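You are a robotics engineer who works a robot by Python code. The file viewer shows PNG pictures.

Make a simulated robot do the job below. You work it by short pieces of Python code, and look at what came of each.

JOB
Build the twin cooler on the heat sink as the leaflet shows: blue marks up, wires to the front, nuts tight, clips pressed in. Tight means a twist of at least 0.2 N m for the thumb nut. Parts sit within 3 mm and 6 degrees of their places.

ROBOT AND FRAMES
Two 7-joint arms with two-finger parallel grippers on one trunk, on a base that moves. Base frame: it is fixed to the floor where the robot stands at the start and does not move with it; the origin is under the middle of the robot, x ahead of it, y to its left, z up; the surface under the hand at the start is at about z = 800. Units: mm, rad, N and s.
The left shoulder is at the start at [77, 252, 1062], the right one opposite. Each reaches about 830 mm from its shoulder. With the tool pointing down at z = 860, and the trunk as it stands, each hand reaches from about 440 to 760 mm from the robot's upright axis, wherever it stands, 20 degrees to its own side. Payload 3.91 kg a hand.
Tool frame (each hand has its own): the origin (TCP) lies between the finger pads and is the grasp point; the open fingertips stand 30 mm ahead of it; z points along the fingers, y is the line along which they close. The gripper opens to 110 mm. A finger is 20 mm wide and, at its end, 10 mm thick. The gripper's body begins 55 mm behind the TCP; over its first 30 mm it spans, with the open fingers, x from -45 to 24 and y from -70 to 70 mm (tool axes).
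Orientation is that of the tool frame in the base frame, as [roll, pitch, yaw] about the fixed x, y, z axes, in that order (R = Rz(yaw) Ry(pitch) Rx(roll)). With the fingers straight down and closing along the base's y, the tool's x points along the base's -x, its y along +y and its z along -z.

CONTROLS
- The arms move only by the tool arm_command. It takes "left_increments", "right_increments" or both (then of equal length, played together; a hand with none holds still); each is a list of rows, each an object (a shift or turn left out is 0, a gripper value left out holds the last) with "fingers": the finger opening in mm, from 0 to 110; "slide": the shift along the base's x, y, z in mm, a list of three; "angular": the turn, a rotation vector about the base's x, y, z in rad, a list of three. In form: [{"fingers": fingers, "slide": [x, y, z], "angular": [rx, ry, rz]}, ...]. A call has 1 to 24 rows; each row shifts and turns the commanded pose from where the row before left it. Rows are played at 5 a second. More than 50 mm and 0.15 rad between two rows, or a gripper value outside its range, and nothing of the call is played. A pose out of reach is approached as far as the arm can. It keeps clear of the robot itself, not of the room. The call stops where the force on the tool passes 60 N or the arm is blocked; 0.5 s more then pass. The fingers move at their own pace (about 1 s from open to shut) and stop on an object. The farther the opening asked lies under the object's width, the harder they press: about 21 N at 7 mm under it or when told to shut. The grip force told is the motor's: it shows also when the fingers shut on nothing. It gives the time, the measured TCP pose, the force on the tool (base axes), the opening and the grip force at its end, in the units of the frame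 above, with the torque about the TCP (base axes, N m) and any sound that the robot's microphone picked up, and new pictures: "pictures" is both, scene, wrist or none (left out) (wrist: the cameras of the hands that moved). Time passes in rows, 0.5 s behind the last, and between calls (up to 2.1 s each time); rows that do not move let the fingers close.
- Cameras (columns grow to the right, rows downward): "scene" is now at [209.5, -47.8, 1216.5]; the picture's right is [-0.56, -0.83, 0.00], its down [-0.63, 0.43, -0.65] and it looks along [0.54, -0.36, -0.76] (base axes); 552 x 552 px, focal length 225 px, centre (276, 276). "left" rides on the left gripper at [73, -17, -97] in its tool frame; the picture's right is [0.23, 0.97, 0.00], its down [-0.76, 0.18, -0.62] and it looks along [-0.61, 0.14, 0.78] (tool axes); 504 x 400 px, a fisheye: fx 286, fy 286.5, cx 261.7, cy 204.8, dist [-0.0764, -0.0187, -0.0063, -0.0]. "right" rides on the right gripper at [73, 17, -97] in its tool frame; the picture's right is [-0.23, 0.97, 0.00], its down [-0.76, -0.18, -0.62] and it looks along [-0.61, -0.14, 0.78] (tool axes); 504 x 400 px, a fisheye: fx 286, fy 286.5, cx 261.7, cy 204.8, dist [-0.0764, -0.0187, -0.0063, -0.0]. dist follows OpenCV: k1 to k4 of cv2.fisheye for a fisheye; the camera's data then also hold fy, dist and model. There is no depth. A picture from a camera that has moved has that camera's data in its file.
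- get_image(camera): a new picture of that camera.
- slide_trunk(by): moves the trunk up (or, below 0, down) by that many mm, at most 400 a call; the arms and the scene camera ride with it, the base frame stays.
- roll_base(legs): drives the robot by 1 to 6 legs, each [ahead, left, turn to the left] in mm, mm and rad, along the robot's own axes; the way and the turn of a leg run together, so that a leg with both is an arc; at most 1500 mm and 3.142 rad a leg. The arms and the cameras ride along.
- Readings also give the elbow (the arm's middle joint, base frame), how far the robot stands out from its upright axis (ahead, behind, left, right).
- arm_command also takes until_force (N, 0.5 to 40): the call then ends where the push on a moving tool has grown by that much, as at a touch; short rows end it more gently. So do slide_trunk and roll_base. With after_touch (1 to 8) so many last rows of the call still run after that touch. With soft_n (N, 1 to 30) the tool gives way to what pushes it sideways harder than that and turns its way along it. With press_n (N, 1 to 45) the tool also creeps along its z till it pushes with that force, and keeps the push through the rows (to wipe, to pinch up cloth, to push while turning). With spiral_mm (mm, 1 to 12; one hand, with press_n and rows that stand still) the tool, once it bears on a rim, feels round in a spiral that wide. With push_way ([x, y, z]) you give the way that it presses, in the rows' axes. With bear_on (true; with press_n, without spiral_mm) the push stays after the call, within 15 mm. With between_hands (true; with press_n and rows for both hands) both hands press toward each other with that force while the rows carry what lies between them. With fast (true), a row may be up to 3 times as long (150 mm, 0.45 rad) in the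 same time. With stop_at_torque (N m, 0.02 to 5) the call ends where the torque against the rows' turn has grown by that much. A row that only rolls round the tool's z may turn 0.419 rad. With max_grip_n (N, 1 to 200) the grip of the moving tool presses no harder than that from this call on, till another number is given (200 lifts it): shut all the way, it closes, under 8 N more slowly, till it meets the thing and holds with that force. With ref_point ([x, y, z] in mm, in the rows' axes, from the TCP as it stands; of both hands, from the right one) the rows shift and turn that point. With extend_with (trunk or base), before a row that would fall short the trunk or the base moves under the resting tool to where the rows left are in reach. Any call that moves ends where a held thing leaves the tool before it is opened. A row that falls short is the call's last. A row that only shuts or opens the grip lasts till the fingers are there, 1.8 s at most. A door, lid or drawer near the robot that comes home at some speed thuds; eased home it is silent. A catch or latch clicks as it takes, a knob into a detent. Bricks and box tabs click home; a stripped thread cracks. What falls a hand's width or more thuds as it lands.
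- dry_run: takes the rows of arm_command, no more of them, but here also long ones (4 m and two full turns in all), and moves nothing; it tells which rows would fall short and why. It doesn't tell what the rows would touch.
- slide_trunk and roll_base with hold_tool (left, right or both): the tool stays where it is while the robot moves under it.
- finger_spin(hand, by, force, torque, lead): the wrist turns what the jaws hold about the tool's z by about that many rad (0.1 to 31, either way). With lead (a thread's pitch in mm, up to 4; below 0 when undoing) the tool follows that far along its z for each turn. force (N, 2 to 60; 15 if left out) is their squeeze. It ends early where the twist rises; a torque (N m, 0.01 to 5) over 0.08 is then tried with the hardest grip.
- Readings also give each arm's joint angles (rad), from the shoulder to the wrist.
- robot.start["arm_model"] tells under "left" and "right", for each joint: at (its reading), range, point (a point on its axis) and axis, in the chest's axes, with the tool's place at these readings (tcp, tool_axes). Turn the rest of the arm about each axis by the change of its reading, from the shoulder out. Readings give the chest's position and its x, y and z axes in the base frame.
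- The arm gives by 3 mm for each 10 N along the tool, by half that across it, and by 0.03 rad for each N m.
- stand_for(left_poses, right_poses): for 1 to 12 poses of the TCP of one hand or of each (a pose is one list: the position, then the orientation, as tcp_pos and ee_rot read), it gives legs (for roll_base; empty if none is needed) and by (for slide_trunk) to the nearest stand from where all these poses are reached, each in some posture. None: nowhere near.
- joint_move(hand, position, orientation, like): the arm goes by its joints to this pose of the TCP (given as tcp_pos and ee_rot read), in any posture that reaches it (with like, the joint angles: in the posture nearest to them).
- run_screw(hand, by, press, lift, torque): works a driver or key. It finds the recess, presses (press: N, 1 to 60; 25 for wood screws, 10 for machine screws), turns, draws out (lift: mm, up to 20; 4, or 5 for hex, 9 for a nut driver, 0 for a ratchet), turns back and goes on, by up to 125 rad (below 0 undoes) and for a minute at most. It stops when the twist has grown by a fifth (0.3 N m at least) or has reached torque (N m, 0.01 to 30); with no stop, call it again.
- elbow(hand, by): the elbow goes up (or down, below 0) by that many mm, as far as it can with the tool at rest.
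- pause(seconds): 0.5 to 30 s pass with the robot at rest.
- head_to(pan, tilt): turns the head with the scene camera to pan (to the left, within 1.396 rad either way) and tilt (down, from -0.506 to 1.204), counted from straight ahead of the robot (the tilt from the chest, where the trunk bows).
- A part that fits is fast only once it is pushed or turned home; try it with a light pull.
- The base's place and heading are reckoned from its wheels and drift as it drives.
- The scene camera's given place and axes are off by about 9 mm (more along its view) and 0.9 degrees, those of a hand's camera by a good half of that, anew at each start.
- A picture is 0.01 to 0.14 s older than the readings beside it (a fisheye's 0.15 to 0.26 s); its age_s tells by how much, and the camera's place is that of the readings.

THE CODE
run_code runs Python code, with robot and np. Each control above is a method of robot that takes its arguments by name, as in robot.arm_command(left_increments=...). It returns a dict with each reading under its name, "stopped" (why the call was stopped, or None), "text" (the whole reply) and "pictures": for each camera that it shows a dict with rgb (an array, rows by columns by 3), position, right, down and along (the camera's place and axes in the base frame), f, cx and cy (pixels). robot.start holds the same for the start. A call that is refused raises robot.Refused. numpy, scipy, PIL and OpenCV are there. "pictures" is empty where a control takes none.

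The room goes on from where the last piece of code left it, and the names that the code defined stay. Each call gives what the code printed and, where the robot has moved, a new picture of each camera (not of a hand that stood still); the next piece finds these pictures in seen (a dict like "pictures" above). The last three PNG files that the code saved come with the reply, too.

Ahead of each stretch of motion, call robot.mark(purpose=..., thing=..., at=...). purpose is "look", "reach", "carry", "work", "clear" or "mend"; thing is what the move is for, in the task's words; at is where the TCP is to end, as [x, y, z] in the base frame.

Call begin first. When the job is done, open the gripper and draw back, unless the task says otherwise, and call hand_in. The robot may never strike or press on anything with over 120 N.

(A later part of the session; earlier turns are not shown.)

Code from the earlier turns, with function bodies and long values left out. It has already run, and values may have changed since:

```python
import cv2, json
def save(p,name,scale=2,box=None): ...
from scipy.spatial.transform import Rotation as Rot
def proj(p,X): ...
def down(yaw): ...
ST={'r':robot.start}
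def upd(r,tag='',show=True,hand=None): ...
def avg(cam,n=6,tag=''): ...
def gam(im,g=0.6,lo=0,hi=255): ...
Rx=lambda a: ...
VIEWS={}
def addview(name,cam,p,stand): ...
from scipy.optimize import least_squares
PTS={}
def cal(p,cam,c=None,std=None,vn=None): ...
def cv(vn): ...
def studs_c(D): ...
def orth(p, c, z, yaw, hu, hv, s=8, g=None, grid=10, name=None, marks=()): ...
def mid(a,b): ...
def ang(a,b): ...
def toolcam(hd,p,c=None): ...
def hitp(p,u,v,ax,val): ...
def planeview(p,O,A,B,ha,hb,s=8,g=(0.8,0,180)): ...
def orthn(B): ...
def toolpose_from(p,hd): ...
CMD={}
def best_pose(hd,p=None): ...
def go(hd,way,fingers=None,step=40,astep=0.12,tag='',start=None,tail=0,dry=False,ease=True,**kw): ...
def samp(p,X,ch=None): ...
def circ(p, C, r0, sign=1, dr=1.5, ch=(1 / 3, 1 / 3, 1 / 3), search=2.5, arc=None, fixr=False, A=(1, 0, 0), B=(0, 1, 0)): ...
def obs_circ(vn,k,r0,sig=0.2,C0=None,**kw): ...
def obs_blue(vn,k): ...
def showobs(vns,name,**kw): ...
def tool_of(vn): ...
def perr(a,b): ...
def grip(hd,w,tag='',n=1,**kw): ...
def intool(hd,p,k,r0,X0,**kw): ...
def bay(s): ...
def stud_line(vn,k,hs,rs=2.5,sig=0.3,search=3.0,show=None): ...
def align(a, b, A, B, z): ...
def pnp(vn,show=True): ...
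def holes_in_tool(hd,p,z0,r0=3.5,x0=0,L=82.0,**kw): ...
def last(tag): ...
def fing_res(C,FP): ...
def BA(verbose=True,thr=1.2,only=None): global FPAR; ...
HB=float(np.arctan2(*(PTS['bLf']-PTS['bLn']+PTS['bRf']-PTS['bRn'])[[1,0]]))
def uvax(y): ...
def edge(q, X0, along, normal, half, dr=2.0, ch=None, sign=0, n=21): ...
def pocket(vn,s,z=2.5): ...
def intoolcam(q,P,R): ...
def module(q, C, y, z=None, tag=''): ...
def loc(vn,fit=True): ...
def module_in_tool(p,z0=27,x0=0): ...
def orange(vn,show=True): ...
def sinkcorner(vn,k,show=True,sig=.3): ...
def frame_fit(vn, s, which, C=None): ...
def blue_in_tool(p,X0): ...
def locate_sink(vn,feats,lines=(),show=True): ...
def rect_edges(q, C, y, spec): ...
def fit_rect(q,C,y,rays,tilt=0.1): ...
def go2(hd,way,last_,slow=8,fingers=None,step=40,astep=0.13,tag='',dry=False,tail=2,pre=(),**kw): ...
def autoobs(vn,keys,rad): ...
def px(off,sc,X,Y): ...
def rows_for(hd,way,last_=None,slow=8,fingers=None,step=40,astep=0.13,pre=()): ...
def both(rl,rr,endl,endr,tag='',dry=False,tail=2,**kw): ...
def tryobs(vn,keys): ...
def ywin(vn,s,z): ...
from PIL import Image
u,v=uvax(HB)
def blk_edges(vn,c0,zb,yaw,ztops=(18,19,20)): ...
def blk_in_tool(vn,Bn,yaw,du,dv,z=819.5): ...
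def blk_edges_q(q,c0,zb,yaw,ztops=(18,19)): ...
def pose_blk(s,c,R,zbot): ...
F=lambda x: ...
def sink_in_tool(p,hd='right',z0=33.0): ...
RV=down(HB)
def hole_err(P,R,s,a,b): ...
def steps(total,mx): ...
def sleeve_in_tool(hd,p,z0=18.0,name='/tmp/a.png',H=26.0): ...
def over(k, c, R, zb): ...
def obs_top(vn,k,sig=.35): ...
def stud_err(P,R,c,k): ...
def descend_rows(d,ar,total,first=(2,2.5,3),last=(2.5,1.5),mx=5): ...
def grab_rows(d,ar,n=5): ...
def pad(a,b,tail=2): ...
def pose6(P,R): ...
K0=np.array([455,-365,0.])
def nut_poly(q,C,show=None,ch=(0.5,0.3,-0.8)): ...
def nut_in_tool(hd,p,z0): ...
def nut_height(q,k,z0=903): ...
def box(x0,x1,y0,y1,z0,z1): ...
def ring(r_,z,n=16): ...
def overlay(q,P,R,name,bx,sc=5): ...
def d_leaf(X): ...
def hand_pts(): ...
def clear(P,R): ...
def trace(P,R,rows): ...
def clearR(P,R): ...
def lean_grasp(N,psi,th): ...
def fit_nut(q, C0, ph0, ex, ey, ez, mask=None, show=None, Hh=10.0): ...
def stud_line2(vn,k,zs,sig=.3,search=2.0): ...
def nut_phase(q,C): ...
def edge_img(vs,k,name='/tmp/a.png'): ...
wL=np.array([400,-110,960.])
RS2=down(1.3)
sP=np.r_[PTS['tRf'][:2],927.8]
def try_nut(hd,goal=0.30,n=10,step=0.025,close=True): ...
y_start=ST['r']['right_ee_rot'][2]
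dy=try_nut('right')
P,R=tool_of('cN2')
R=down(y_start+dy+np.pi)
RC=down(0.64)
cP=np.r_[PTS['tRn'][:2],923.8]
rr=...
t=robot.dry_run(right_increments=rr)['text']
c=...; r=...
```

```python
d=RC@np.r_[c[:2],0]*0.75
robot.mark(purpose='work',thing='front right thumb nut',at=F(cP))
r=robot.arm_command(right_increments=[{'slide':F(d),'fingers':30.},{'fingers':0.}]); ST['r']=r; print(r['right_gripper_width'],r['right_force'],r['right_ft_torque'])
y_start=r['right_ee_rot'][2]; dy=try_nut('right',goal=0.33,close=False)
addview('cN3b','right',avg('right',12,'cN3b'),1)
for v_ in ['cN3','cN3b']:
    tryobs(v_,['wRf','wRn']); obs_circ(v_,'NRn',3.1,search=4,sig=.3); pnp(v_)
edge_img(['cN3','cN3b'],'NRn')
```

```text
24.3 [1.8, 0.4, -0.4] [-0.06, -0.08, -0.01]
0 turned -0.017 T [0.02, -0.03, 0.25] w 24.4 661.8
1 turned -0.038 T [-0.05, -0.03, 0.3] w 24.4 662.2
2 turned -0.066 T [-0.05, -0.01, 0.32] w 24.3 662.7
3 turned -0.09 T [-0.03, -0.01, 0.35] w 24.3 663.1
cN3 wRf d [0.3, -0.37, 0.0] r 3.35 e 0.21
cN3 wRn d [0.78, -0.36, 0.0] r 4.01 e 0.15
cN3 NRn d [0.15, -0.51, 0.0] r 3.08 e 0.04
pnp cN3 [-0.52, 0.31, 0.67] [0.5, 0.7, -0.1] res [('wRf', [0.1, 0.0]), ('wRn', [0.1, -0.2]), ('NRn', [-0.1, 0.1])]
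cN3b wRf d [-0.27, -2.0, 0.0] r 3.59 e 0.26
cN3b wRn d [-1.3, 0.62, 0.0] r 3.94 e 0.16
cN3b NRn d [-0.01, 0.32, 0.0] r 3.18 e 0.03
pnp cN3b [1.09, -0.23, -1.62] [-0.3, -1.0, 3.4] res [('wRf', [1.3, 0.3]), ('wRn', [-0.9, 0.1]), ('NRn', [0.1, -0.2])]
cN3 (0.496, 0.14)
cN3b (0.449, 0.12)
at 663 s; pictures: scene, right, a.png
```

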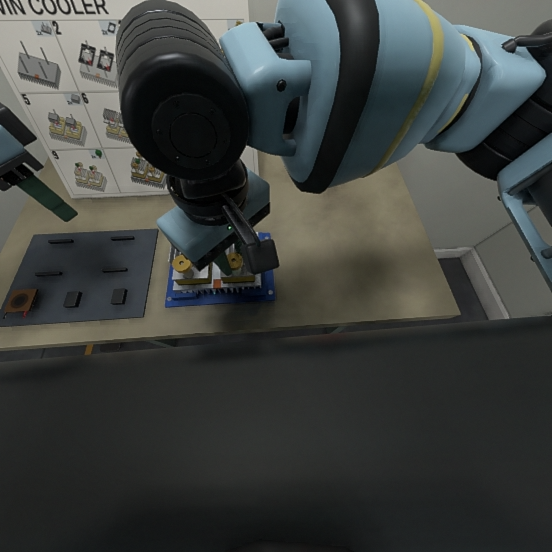

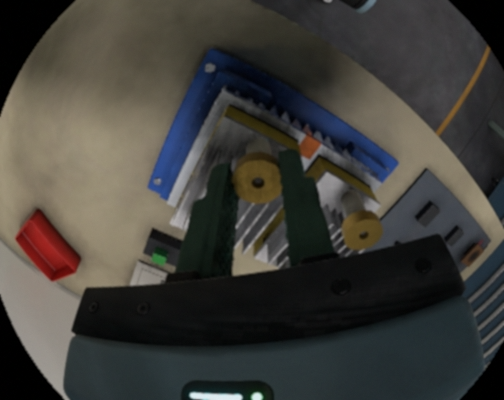

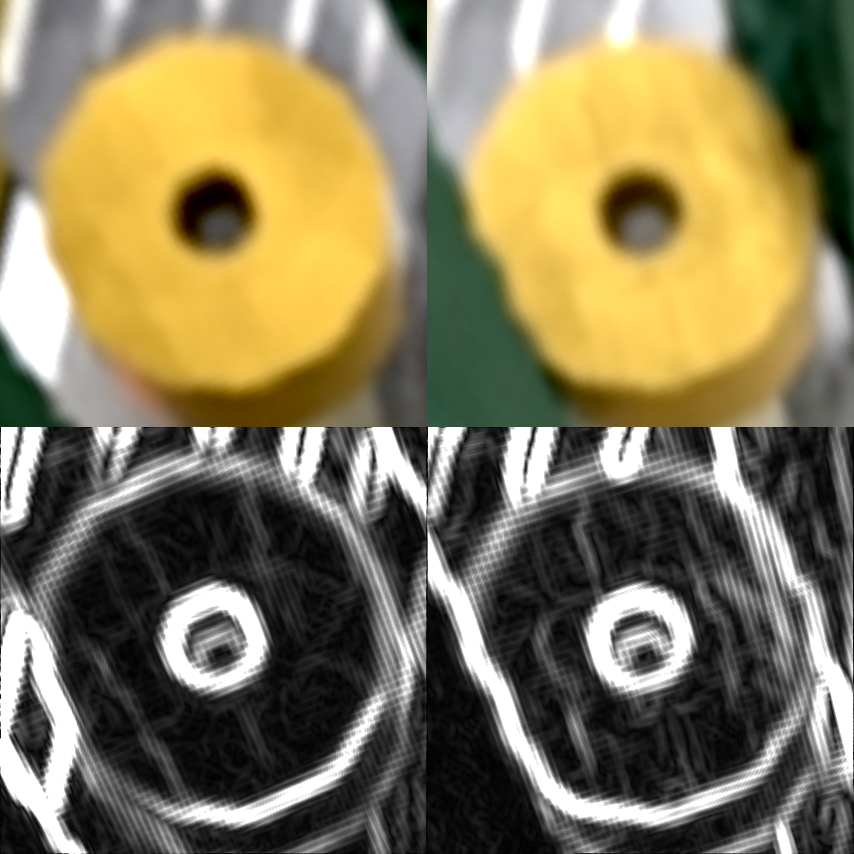

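```python
def sq_edges(q,C,yaw,h=8,dr=2.0):
    a,b=uvax(yaw); o=[]
    for n,t in ((a,b),(-a,b),(b,a),(-b,a)):
        x=edge(q,C+h*n,t,n,4.5,dr,ch=(-0.3,1,-0.3),sign=-1); o.append((h+x[0],x[1]))
    return np.array(o)
def fit_clip(C0,vs,yaw=HB):
    C=np.array(C0,float); h=8.
    for it in range(3):
        A=[];B=[]; a,b=uvax(yaw)
        for v_ in vs:
            q=cv(v_); e=sq_edges(q,C,yaw,h,2.5 if it==0 else 1.3); d=C-q['position']
            for (n,val) in zip((a,-a,b,-b),e[:,0]):
                A.append([n@a,n@b,-(d@n)/d[2],1]); B.append(val-h)
        A=np.array(A);B=np.array(B); x=least_squares(lambda x:A@x-B,np.zeros(4),loss='cauchy',f_scale=.3).x
        C=C+x[0]*a+x[1]*b+[0,0,x[2]]; h+=x[3]
    print(C.round(2),'half',round(h,2),'rms',np.sqrt(np.median((A@x-B)**2)).round(2)); return C
vs=['oV2','uN4','oN2','dN2b','oN3','cN1d','cN1f','dHR','hN2']
KL=fit_clip(K0-5*u+18*v+[0,0,827],vs); KR=fit_clip(K0-5*u-32*v+[0,0,827],vs)
print((KL-KR),np.arctan2(*(KL-KR)[1::-1])-np.pi/2)
Image.fromarray(np.vstack([np.hstack([orth(cv(v_),K,K[2],HB,22,16,6,g=(.7,0,200),grid=8) for v_ in vs]) for K in (KL,KR)])).save('/tmp/a.png')
save(VIEWS['hN2']['p'],'/tmp/b.png',10,(355,120,440,235)); save(VIEWS['lB2']['p'],'/tmp/c.png',14,(275,225,320,270))
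```

```text
[ 453.36 -346.58  827.69] half 7.86 rms 0.27
[ 443.43 -395.54  827.89] half 7.96 rms 0.29
[ 9.926 48.967 -0.193] -0.1999970647602538
at 663 s; pictures: a.png, b.png, c.png
```

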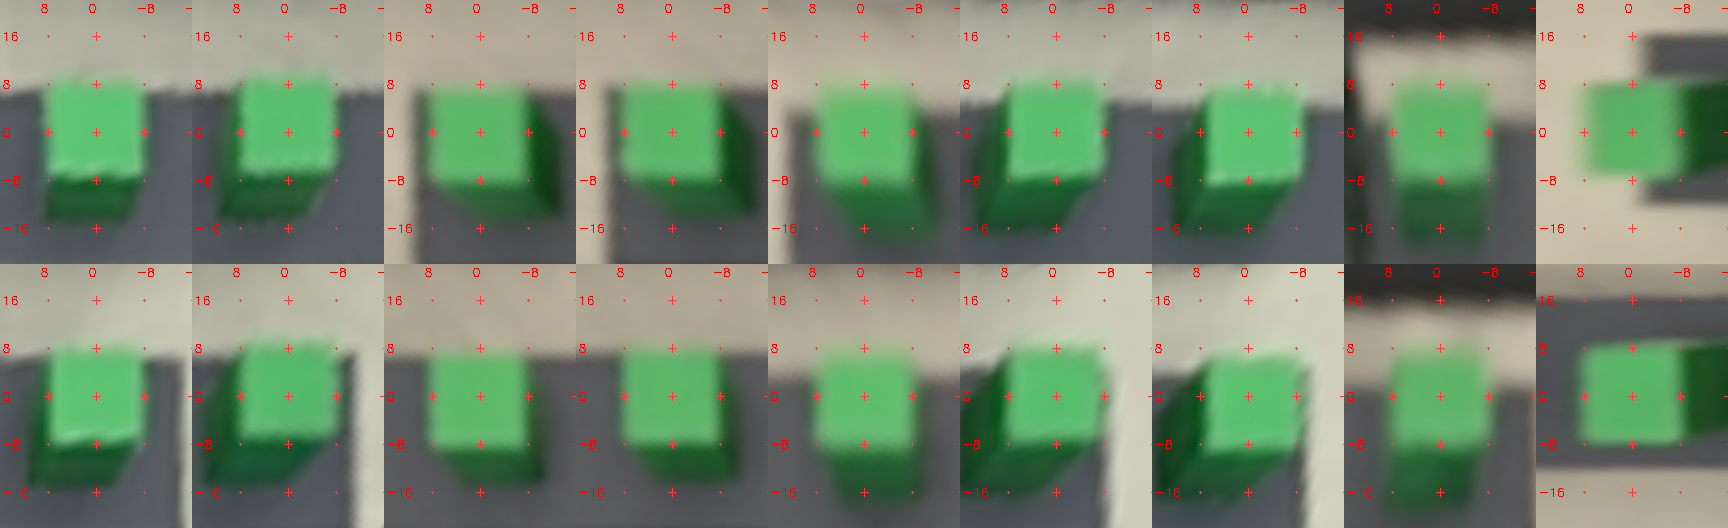

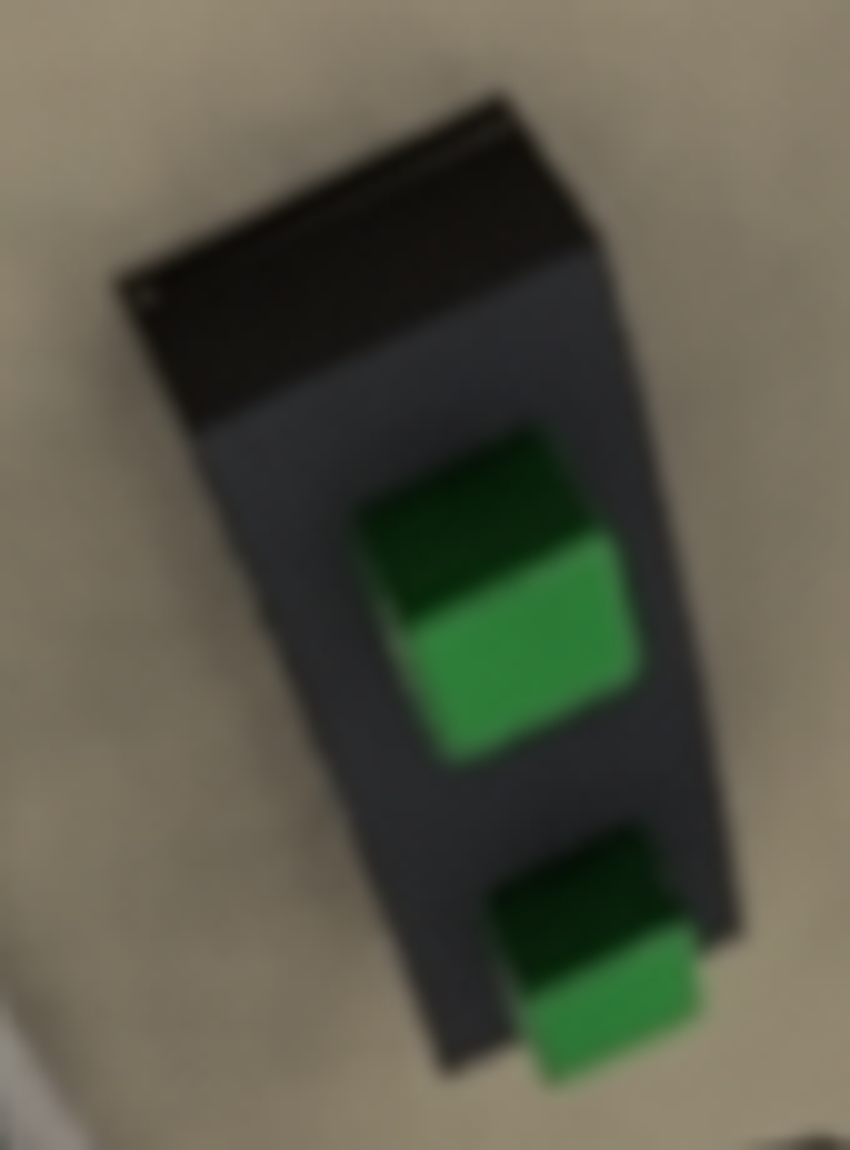

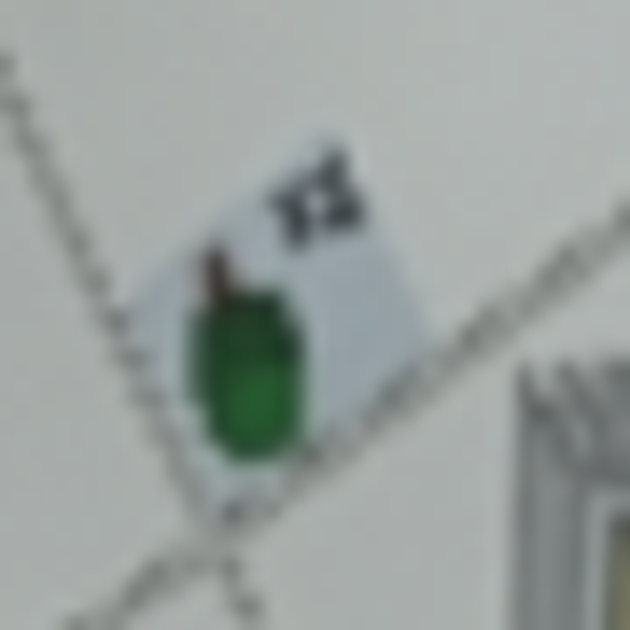

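```python
Pr=np.array([265.7,-337.2,923.8]); Rr=down(y_start+dy+np.pi); CMD['right']=(Pr+[0,0,24],Rr)
restR=np.array([300,-640,985.])
rr=[{'fingers':40.},{'slide':[0,0,9.]},{'slide':[0,0,15.]}]+rows_for('right',[(np.array([275,-450,975.]),down(0.35)),(restR,down(0.0))],step=45)
RC=down(-0.325); cP=np.r_[PTS['tLf'][:2],923.8]; CMD['left']=(wL+[.8,.5,0],Rot.from_rotvec([0,-.002,.008]).as_matrix()@down(-0.9))
rl=rows_for('left',[(cP+[4,22,32],RC),(cP+[0,0,19],RC)],(cP,RC),slow=6.5,step=38,pre=[{}]*5)
a,b=pad(rl,rr,0); t=robot.dry_run(left_increments=a,right_increments=b)['text']; print(len(rl),len(rr),t)
if t.startswith('every row'):
    robot.mark(purpose='reach',thing='back left thumb nut, to firm it up (right hand draws back)',at=F(cP))
    r=both(rl,rr,(cP,RC),(restR,down(0.0)),tag='cN4',tail=2)
    addview('cN4','left',avg('left',8,'cN4'),1); c=nut_in_tool('left',VIEWS['cN4']['p'],20.3); save(VIEWS['cN4']['p'],'/tmp/a.png',2)
```

```text
15 11 every row is in reach
cN4 left t 666.8 pos [361.8, -279.1, 923.4] rot [-3.141, 0.001, 2.816] F [0.4, 1.5, -0.2] T [-0.01, 0.0, -0.05] w 38.6 gf 0.1 q [2.133, 0.578, -1.417, 1.976, 1.632, -1.71, 1.267]
cN4 right t 666.8 pos [299.4, -640.8, 984.4] rot [3.141, 0.006, 3.141] F [0.5, 0.2, -0.8] T [0.03, -0.04, -0.01] w 40.3 gf 0.1 q [2.25, 0.939, -1.37, 1.998, 1.756, -1.805, 0.897]
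  | left joints allow a turn about the tool's z of: [4.189, -1.745]
  | right joints allow a turn about the tool's z of: [2.094, -3.84]
left err ([0.67, -0.04, -0.4], [-0.9, -0.8, -0.6])
right err ([-0.6, -0.8, -0.6], [0.6, -6.0, -0.6])
nut bore [ 0.37 -0.08 20.3 ] 3.25 0.07
 far/near flats [-0.12  0.16] [-0.04  0.14]
at 667 s; pictures: scene, right, left, a.png
```

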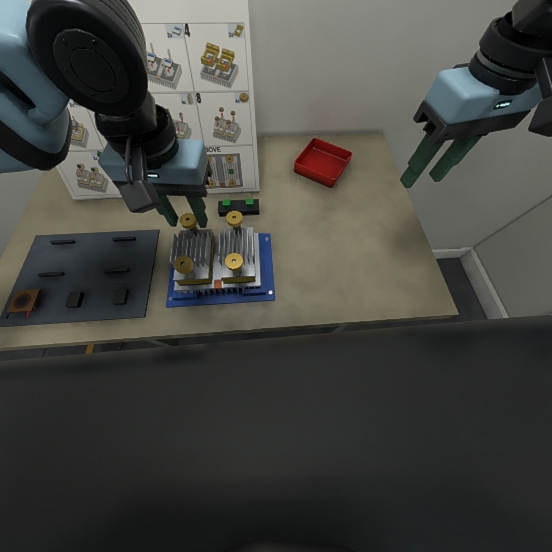

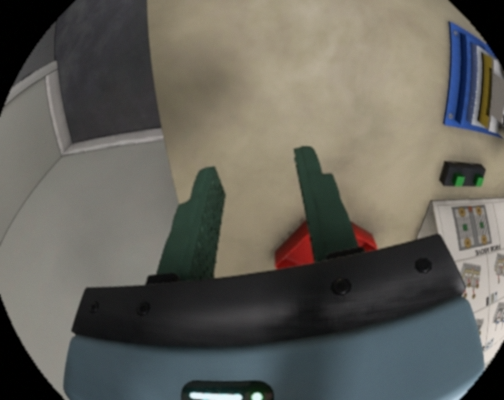

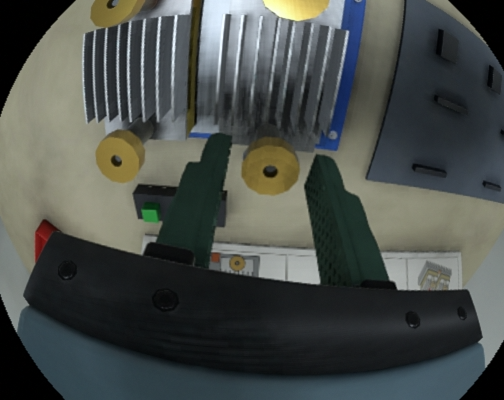

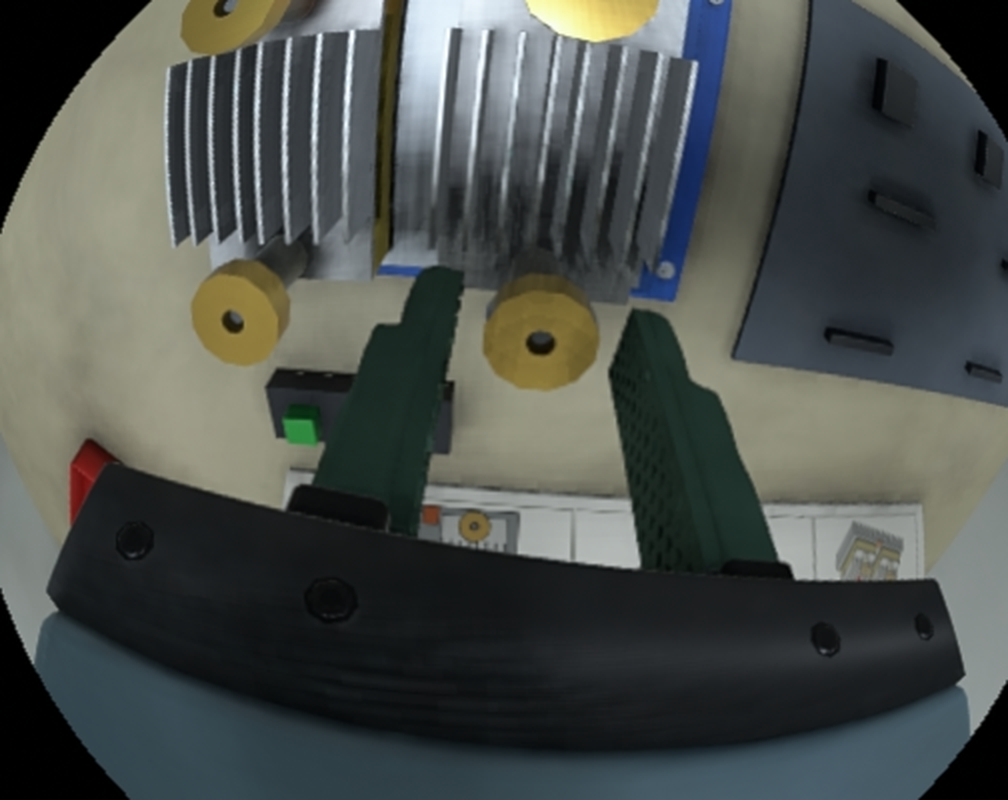

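```python
robot.mark(purpose='work',thing='back left thumb nut',at=F(cP))
dy=try_nut('left',goal=0.33)
addview('cN4b','left',avg('left',12,'cN4b'),1)
for v_ in ['cN4','cN4b']:
    tryobs(v_,['wLf']); obs_circ(v_,'NLf',3.2,search=4,sig=.3); obs_circ(v_,'NRf',3.2,search=4,sig=.3); pnp(v_)
edge_img(['cN4','cN4b'],'NLf','/tmp/b.png')
Image.fromarray(np.hstack([orth(cv(v_),bay(s),886.5,HB,36,32,8,g=(.8,0,255),grid=4) for v_,s in [('cN4','L'),('cN4','R'),('dV3','R')]])).save('/tmp/a.png')
```

```text
closed 24.3 [0.01, 0.03, 0.02] [0.3, 1.7, -0.3]
0 turned -0.012 T [0.02, 0.01, 0.24] w 24.2 667.9
1 turned -0.035 T [-0.06, -0.03, 0.32] w 24.3 668.3
2 turned -0.062 T [-0.06, 0.0, 0.31] w 24.2 668.7
3 turned -0.088 T [0.01, -0.02, 0.33] w 24.3 669.2
cN4 wLf d [0.39, -0.65, 0.0] r 3.77 e 0.12
cN4 NLf d [1.19, -0.53, 0.0] r 3.29 e 0.06
cN4 NRf d [0.67, -0.91, 0.0] r 3.29 e 0.04
pnp cN4 [-0.62, 0.43, -0.6] [0.5, -0.7, 0.5] res [('wLf', [0.2, 0.4]), ('NLf', [-0.1, -0.6]), ('NRf', [0.0, 0.2])]
cN4b wLf d [0.55, -1.58, 0.0] r 3.56 e 0.2
cN4b NLf d [0.36, -1.04, 0.0] r 3.28 e 0.07
cN4b NRf d [-1.51, -1.08, 0.0] r 3.28 e 0.04
pnp cN4b [0.31, 0.62, -0.53] [0.4, 0.8, 6.4] res [('wLf', [0.4, -0.3]), ('NLf', [-0.3, -0.5]), ('NRf', [0.2, 1.8])]
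cN4 (0.312, 0.19)
cN4b (0.256, 0.21)
at 669 s; pictures: scene, left, b.png, a.png
```

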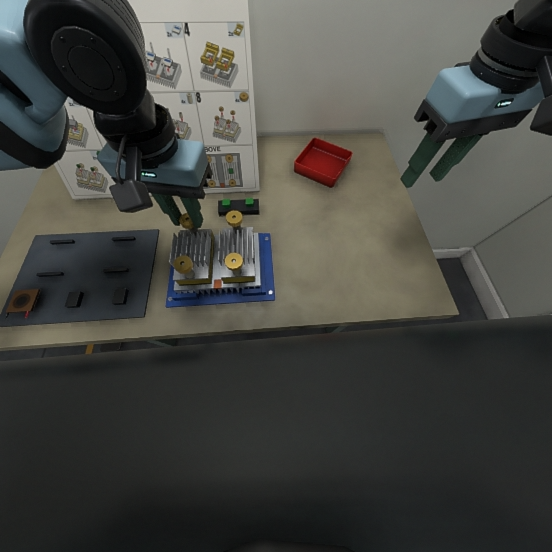

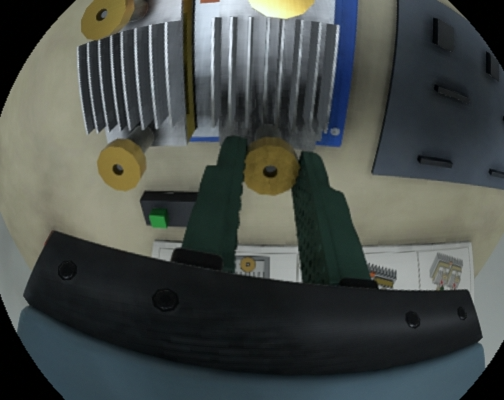

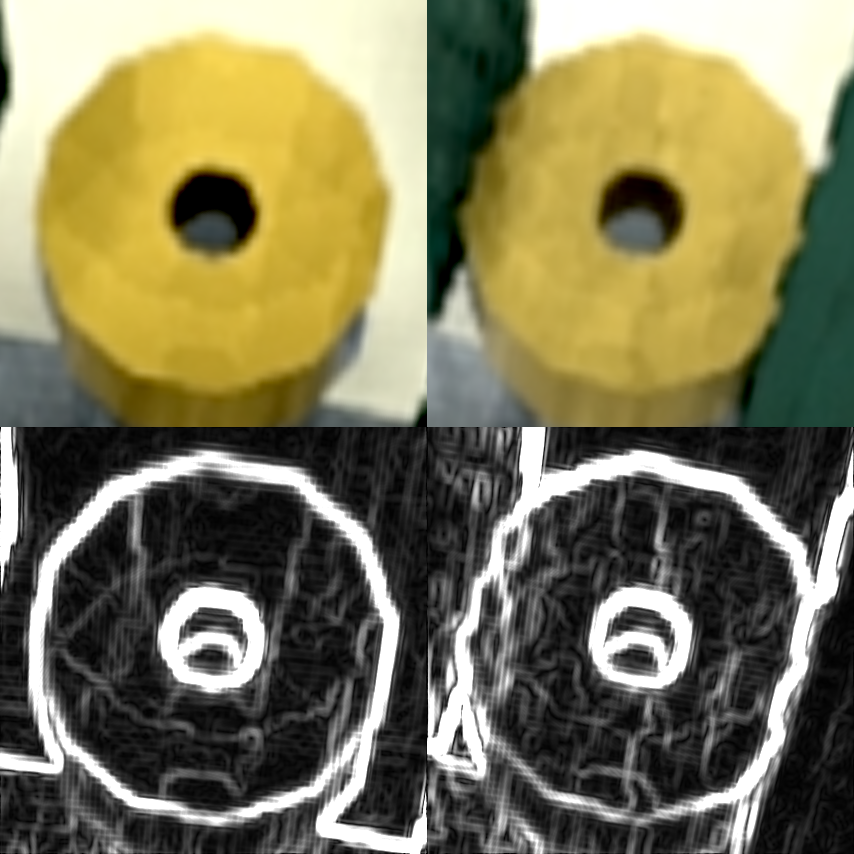

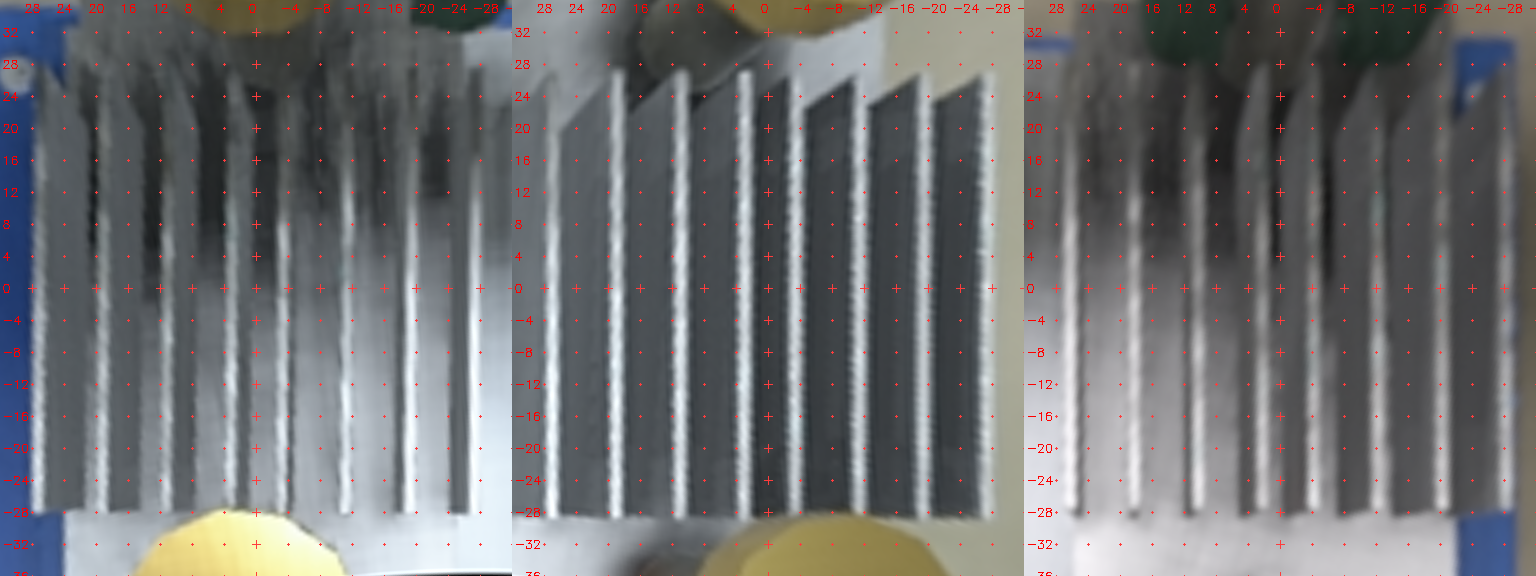

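```python
Pl=np.array([361.2,-279.1,923.6]); Rl=down(-0.325+dy); CMD['left']=(Pl+[0,0,22],Rl)
hKL=np.r_[KL[:2],866.]
rl=[{'fingers':38.},{'slide':[0,0,9.]},{'slide':[0,0,13.]}]+rows_for('left',[(np.array([420,-322,948.]),down(-0.3)),(hKL+[-4,3,45],RV)],(hKL,RV),slow=16,step=32,fingers=28)+[{},{},{}]
rl[3]['fingers']=38.
print([round(float(clear(*x)[0])) for x in trace(Pl,Rl,rl)])
t=robot.dry_run(left_increments=rl)['text']; print(len(rl),t)
if t.startswith('every row'):
    robot.mark(purpose='reach',thing='green clip',at=F(hKL))
    r=upd(robot.arm_command(left_increments=rl),'hKL',hand='left'); CMD['left']=(hKL,RV)
    addview('hKL','left',avg('left',8,'hKL'),1); save(VIEWS['hKL']['p'],'/tmp/a.png',2)
    def obs_clip(vn,k,sig=.25):
        q=cv(vn); C=PTS[k].copy(); a,b=uvax(HB)
        for dr_ in (3,1.3):
            e=sq_edges(q,C,HB,8,dr_); C=C+(e[0,0]-e[1,0])/2*a+(e[2,0]-e[3,0])/2*b
        print(vn,k,(C-PTS[k]).round(2),e.round(2).tolist()); uv=proj(q,C); VIEWS[vn]['obs'][k]=[float(uv[0]),float(uv[1]),sig]
    PTS['KL']=KL; PTS['KR']=KR
    obs_clip('hKL','KL'); obs_clip('hKL','KR'); pnp('hKL'); Pl,Rl=loc('hKL')
    Image.fromarray(orth(cv('hKL'),KL,KL[2],HB,22,22,12,g=(.7,0,200),grid=4)).save('/tmp/b.png')
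```

```text
[164, 168, 174, 163, 140, 116, 90, 77, 69, 60, 52, 52, 52, 52]
14 every row is in reach
hKL left t 672.3 pos [454.4, -346.4, 866.7] rot [-3.141, 0.005, 2.941] F [-0.3, -0.4, -0.1] T [0.01, 0.01, 0.0] w 28.2 gf 0.0 q [2.084, 0.333, -1.511, 1.485, 1.513, -1.607, 1.14]
  | left joints allow a turn about the tool's z of: [4.014, -1.92]
hKL KL [ 0.54 -0.83  0.  ] [[8.14, -0.02], [8.14, -0.0], [8.46, -0.04], [8.46, -0.02]]
hKL KR [ 0.45 -0.7   0.  ] [[7.91, -0.0], [7.92, -0.02], [7.95, 0.01], [7.92, 0.02]]
pnp hKL [-0.56, 0.76, 0.18] [0.1, 0.2, 0.3] res [('KL', [0.1, -0.1]), ('KR', [-0.1, 0.1])]
true [452.64, -346.57, 867.66] true-cmd ([-0.72, 0.01, 1.66], [-0.3, -5.0, 0.7])
at 672 s; pictures: scene, left, a.png, b.png
```

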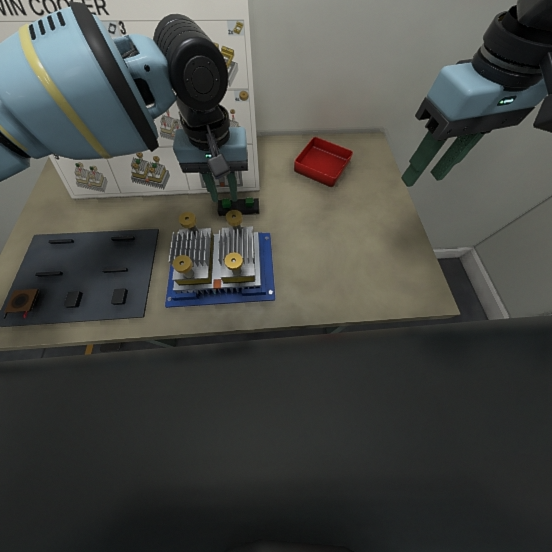

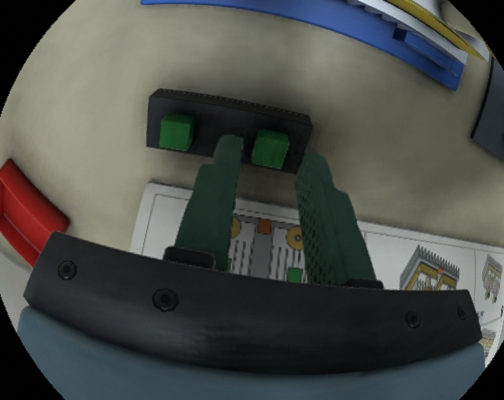

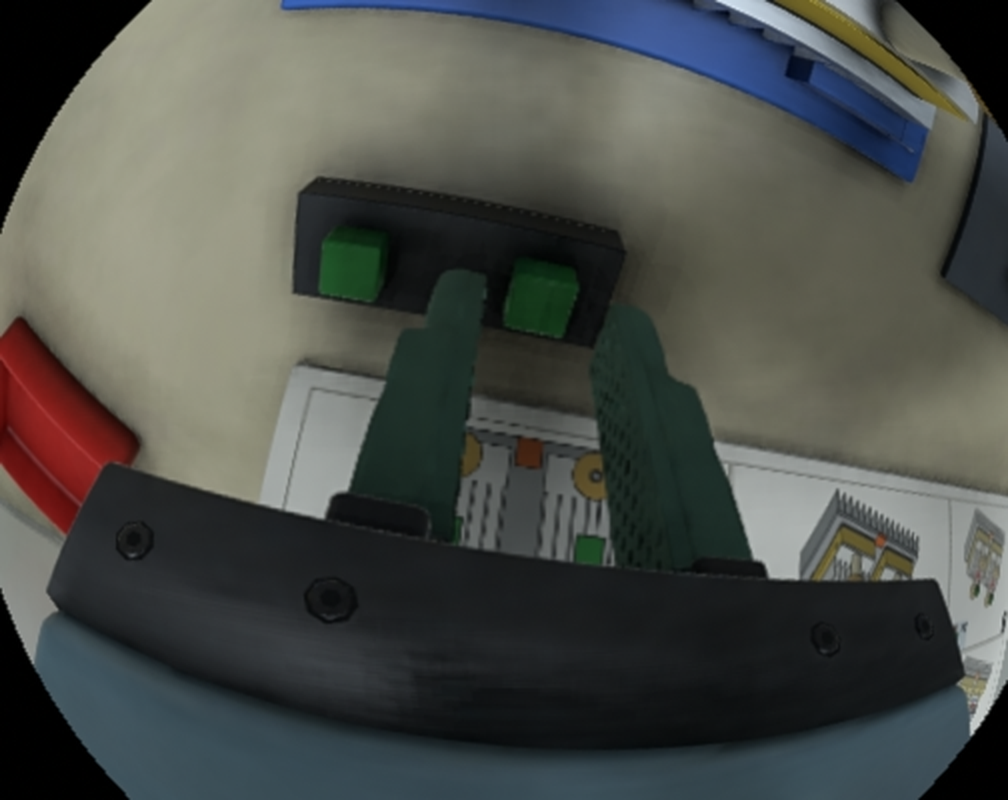

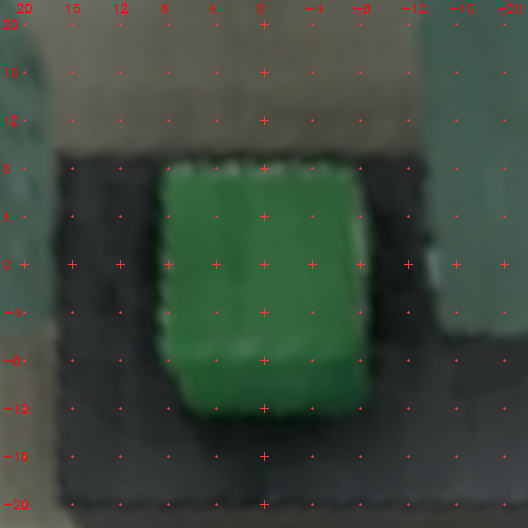

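```python
gKL=np.r_[KL[:2],850.0]; d=(gKL-hKL)+(hKL-Pl)*[.6,.6,.6]; ar=Rot.from_matrix(RV@Rl.T).as_rotvec()*0.7
robot.mark(purpose='reach',thing='green clip',at=F(gKL))
r=upd(robot.arm_command(left_increments=grab_rows(d,ar,3)[:-1]+[{'fingers':0.},{}]),'gKL',hand='left'); CMD['left']=(gKL,RV)
addview('gKL','left',avg('left',8,'gKL'),1); obs_clip('gKL','KR'); pnp('gKL'); Pg,Rg=loc('gKL')
def clip_in_tool(p,z0,name='/tmp/b.png',zs=None):
    tc=toolcam('left',p); X,Y=np.eye(3)[:2]
    f=edge(tc,[-8,0,z0],Y,X,3.5,2.5); n=edge(tc,[8,0,z0],Y,X,3.5,2.0); nb=edge(tc,[8,0,z0+10],Y,X,3.5,2.0); print('far',(f-[8,0]).round(2),'near',(n+[8,0]).round(2),'near bottom',(nb+[8,0]).round(2))
    ims=[]
    for z in zs or (z0,z0+10,z0+24):
        us=np.arange(16,-16,-.0625); U,V=np.meshgrid(us,us,indexing='ij'); uv=proj(tc,np.stack([-U,V,np.full_like(U,z)],-1)).astype(np.float32)
        im=cv2.remap(p['f32'],uv[...,0],uv[...,1],cv2.INTER_CUBIC); im=np.ascontiguousarray(gam(im,0.7,np.percentile(im,1),np.percentile(im,99.5)+1))
        cv2.rectangle(im,(128,128),(384,384),(255,0,0),1); cv2.circle(im,(256,256),40,(255,0,0),1); ims.append(im)
    Image.fromarray(np.hstack(ims)).save(name)
clip_in_tool(VIEWS['gKL']['p'],Pg[2]-827.8)
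if 14<r['left_gripper_width']<17.5:
    robot.mark(purpose='carry',thing='green clip',at=F(gKL+[0,0,22]))
    r=upd(robot.arm_command(left_increments=[{'slide':[0,0,3.]},{'slide':[0,0,4.5]},{'slide':[0,0,4.5]},{'slide':[0,0,5.]},{'slide':[0,0,5.]}],until_force=8),'uKL',hand='left')
    CMD['left']=None if r['stopped'] else (gKL+[0,0,22],RV)
    addview('uKL','left',avg('left',8,'uKL'),1); addview('sH','scene',avg('scene',8,'sH'),1); addview('rK','right',avg('right',12,'rK'),1)
    save(VIEWS['uKL']['p'],'/tmp/a.png',2); save(VIEWS['sH']['p'],'/tmp/c.png',10,(190,160,280,230))
```

```text
gKL left t 674.2 pos [454.2, -346.7, 849.1] rot [3.141, -0.003, 2.942] F [0.5, 0.2, 0.9] T [-0.01, 0.01, -0.03] w 14.9 gf 21.6 q [2.056, 0.328, -1.52, 1.471, 1.496, -1.59, 1.129]
  | left joints allow a turn about the tool's z of: [4.014, -1.92]
gKL KR [ 0.02 -0.56  0.  ] [[7.78, -0.01], [7.76, -0.01], [7.84, -0.04], [7.84, -0.02]]
pnp gKL [0.06, 0.48, -0.15] [0.1, 0.0, 0.1] res [('KR', [0.0, -0.0])]
true [453.3, -346.7, 850.23] true-cmd ([-0.05, -0.13, 0.23], [2.6, 1.7, 1.6])
far [-7.61  0.01] near [ 6.73 -0.01] near bottom [ 7.95 -0.03]
uKL left t 675.7 pos [454.2, -346.9, 871.2] rot [3.141, -0.003, 2.942] F [-0.1, -0.3, 0.2] T [0.02, -0.02, 0.0] w 14.9 gf 20.7 q [2.084, 0.33, -1.496, 1.475, 1.52, -1.627, 1.131]
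  | left joints allow a turn about the tool's z of: [4.014, -1.92]
at 676 s; pictures: scene, left, b.png, a.png, c.png
```

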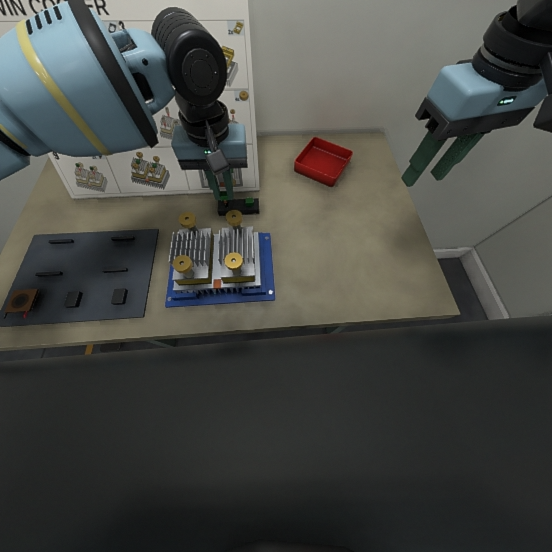

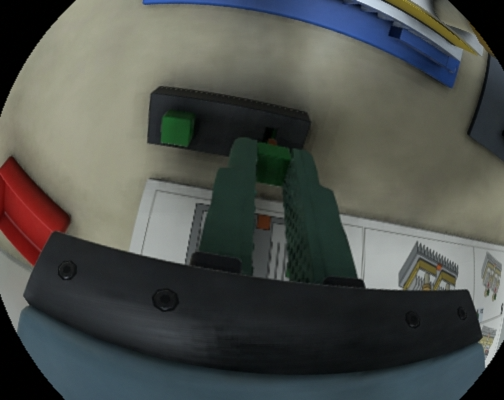

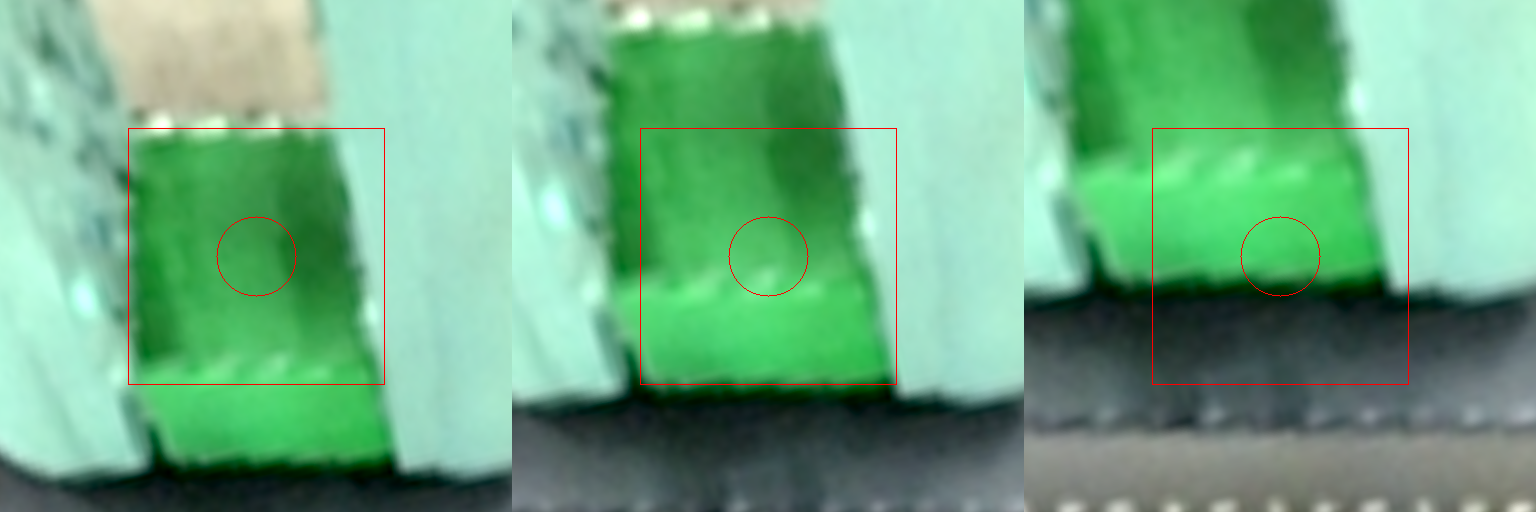

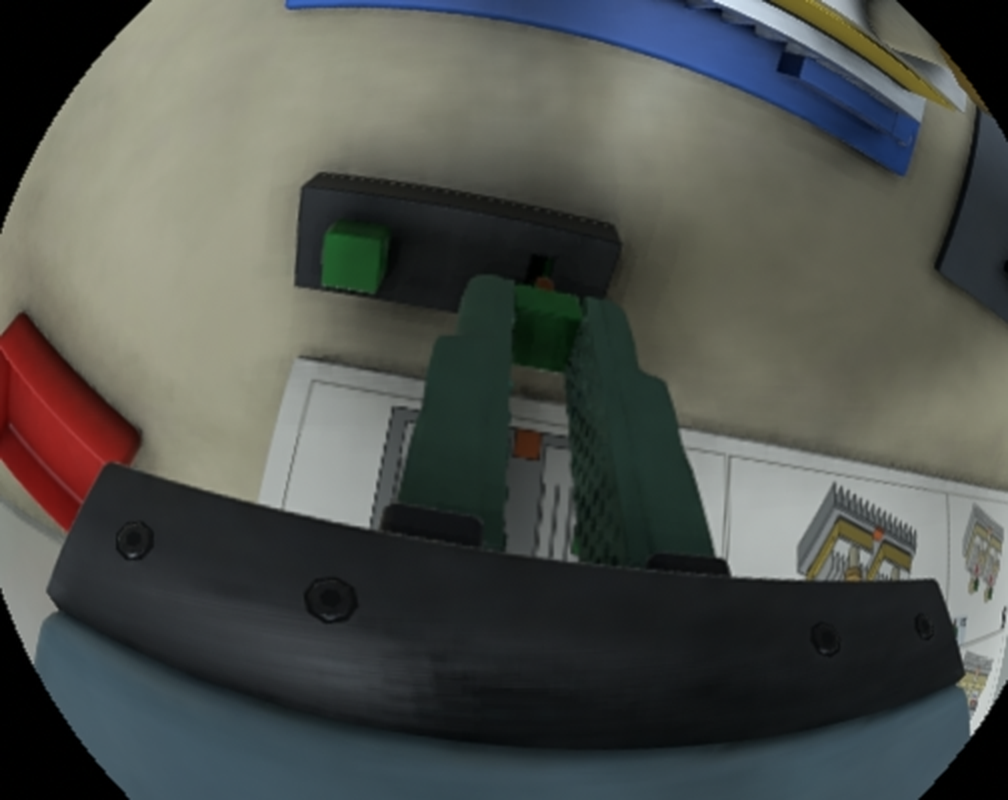

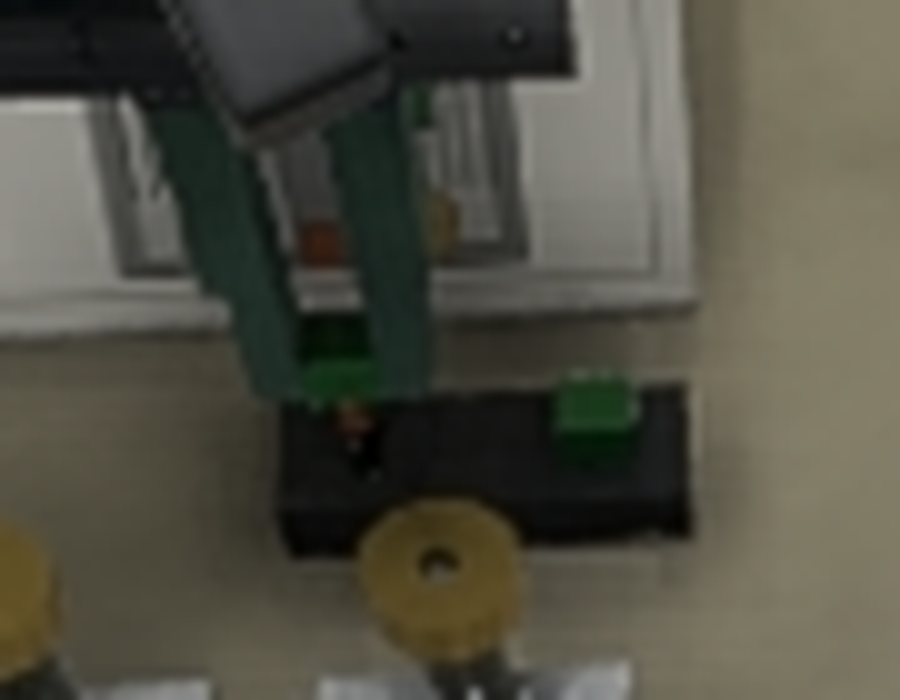

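```python
obs_clip('uKL','KR'); pnp('uKL'); Pl,Rl=loc('uKL')
clip_in_tool(VIEWS['uKL']['p'],22.4,zs=(32.4,40,46))
save(VIEWS['uKL']['p'],'/tmp/a.png',20,(250,118,300,165))
def sideview(q,C,ax,half=16,z0=12,z1=-34,s=14):
    zs=np.arange(z0,z1,-1/s); ss=np.arange(half,-half,-1/s); X=C+zs[:,None,None]*np.array([0,0,1.])+ss[None,:,None]*ax; uv=proj(q,X).astype(np.float32)
    im=cv2.remap(q['f32'],uv[...,0],uv[...,1],cv2.INTER_CUBIC); im=np.ascontiguousarray(gam(im,.7,np.percentile(im,1),np.percentile(im,99)+1))
    for z in range(int(z1),int(z0),4): cv2.putText(im,str(z),(2,int((z0-z)*s)+4),0,.4,(255,0,0),1); cv2.drawMarker(im,(int(half*s),int((z0-z)*s)),(255,0,0),cv2.MARKER_CROSS,5,1)
    return im
Ck=Pl+Rl@[0,0,32.4]; obs_clip('rK','KR',.3); pnp('rK')
Image.fromarray(np.hstack([sideview(cv('sH'),Ck,v),sideview(cv('rK'),Ck,u),sideview(cv('uKL'),Ck,v)])).save('/tmp/c.png')
```

```text
uKL KR [0.17 0.36 0.  ] [[7.94, 0.02], [7.95, 0.01], [7.97, 0.04], [7.96, -0.04]]
pnp uKL [-0.18, -0.33, 0.03] [-0.1, 0.0, -0.1] res [('KR', [-0.0, -0.0])]
true [453.5, -345.96, 871.63] true-cmd ([0.14, 0.62, -0.37], [0.4, 1.4, 1.0])
far [-7.72  0.03] near [ 7.24 -0.01] near bottom [ 8.01 -0.02]
rK KR [-0.61 -0.91  0.  ] [[8.24, 0.01], [8.23, 0.02], [8.63, -0.01], [8.3, 0.01]]
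pnp rK [0.11, 0.27, 0.33] [0.3, -0.2, 0.1] res [('KR', [0.1, 0.0])]
at 676 s; pictures: b.png, a.png, c.png
```

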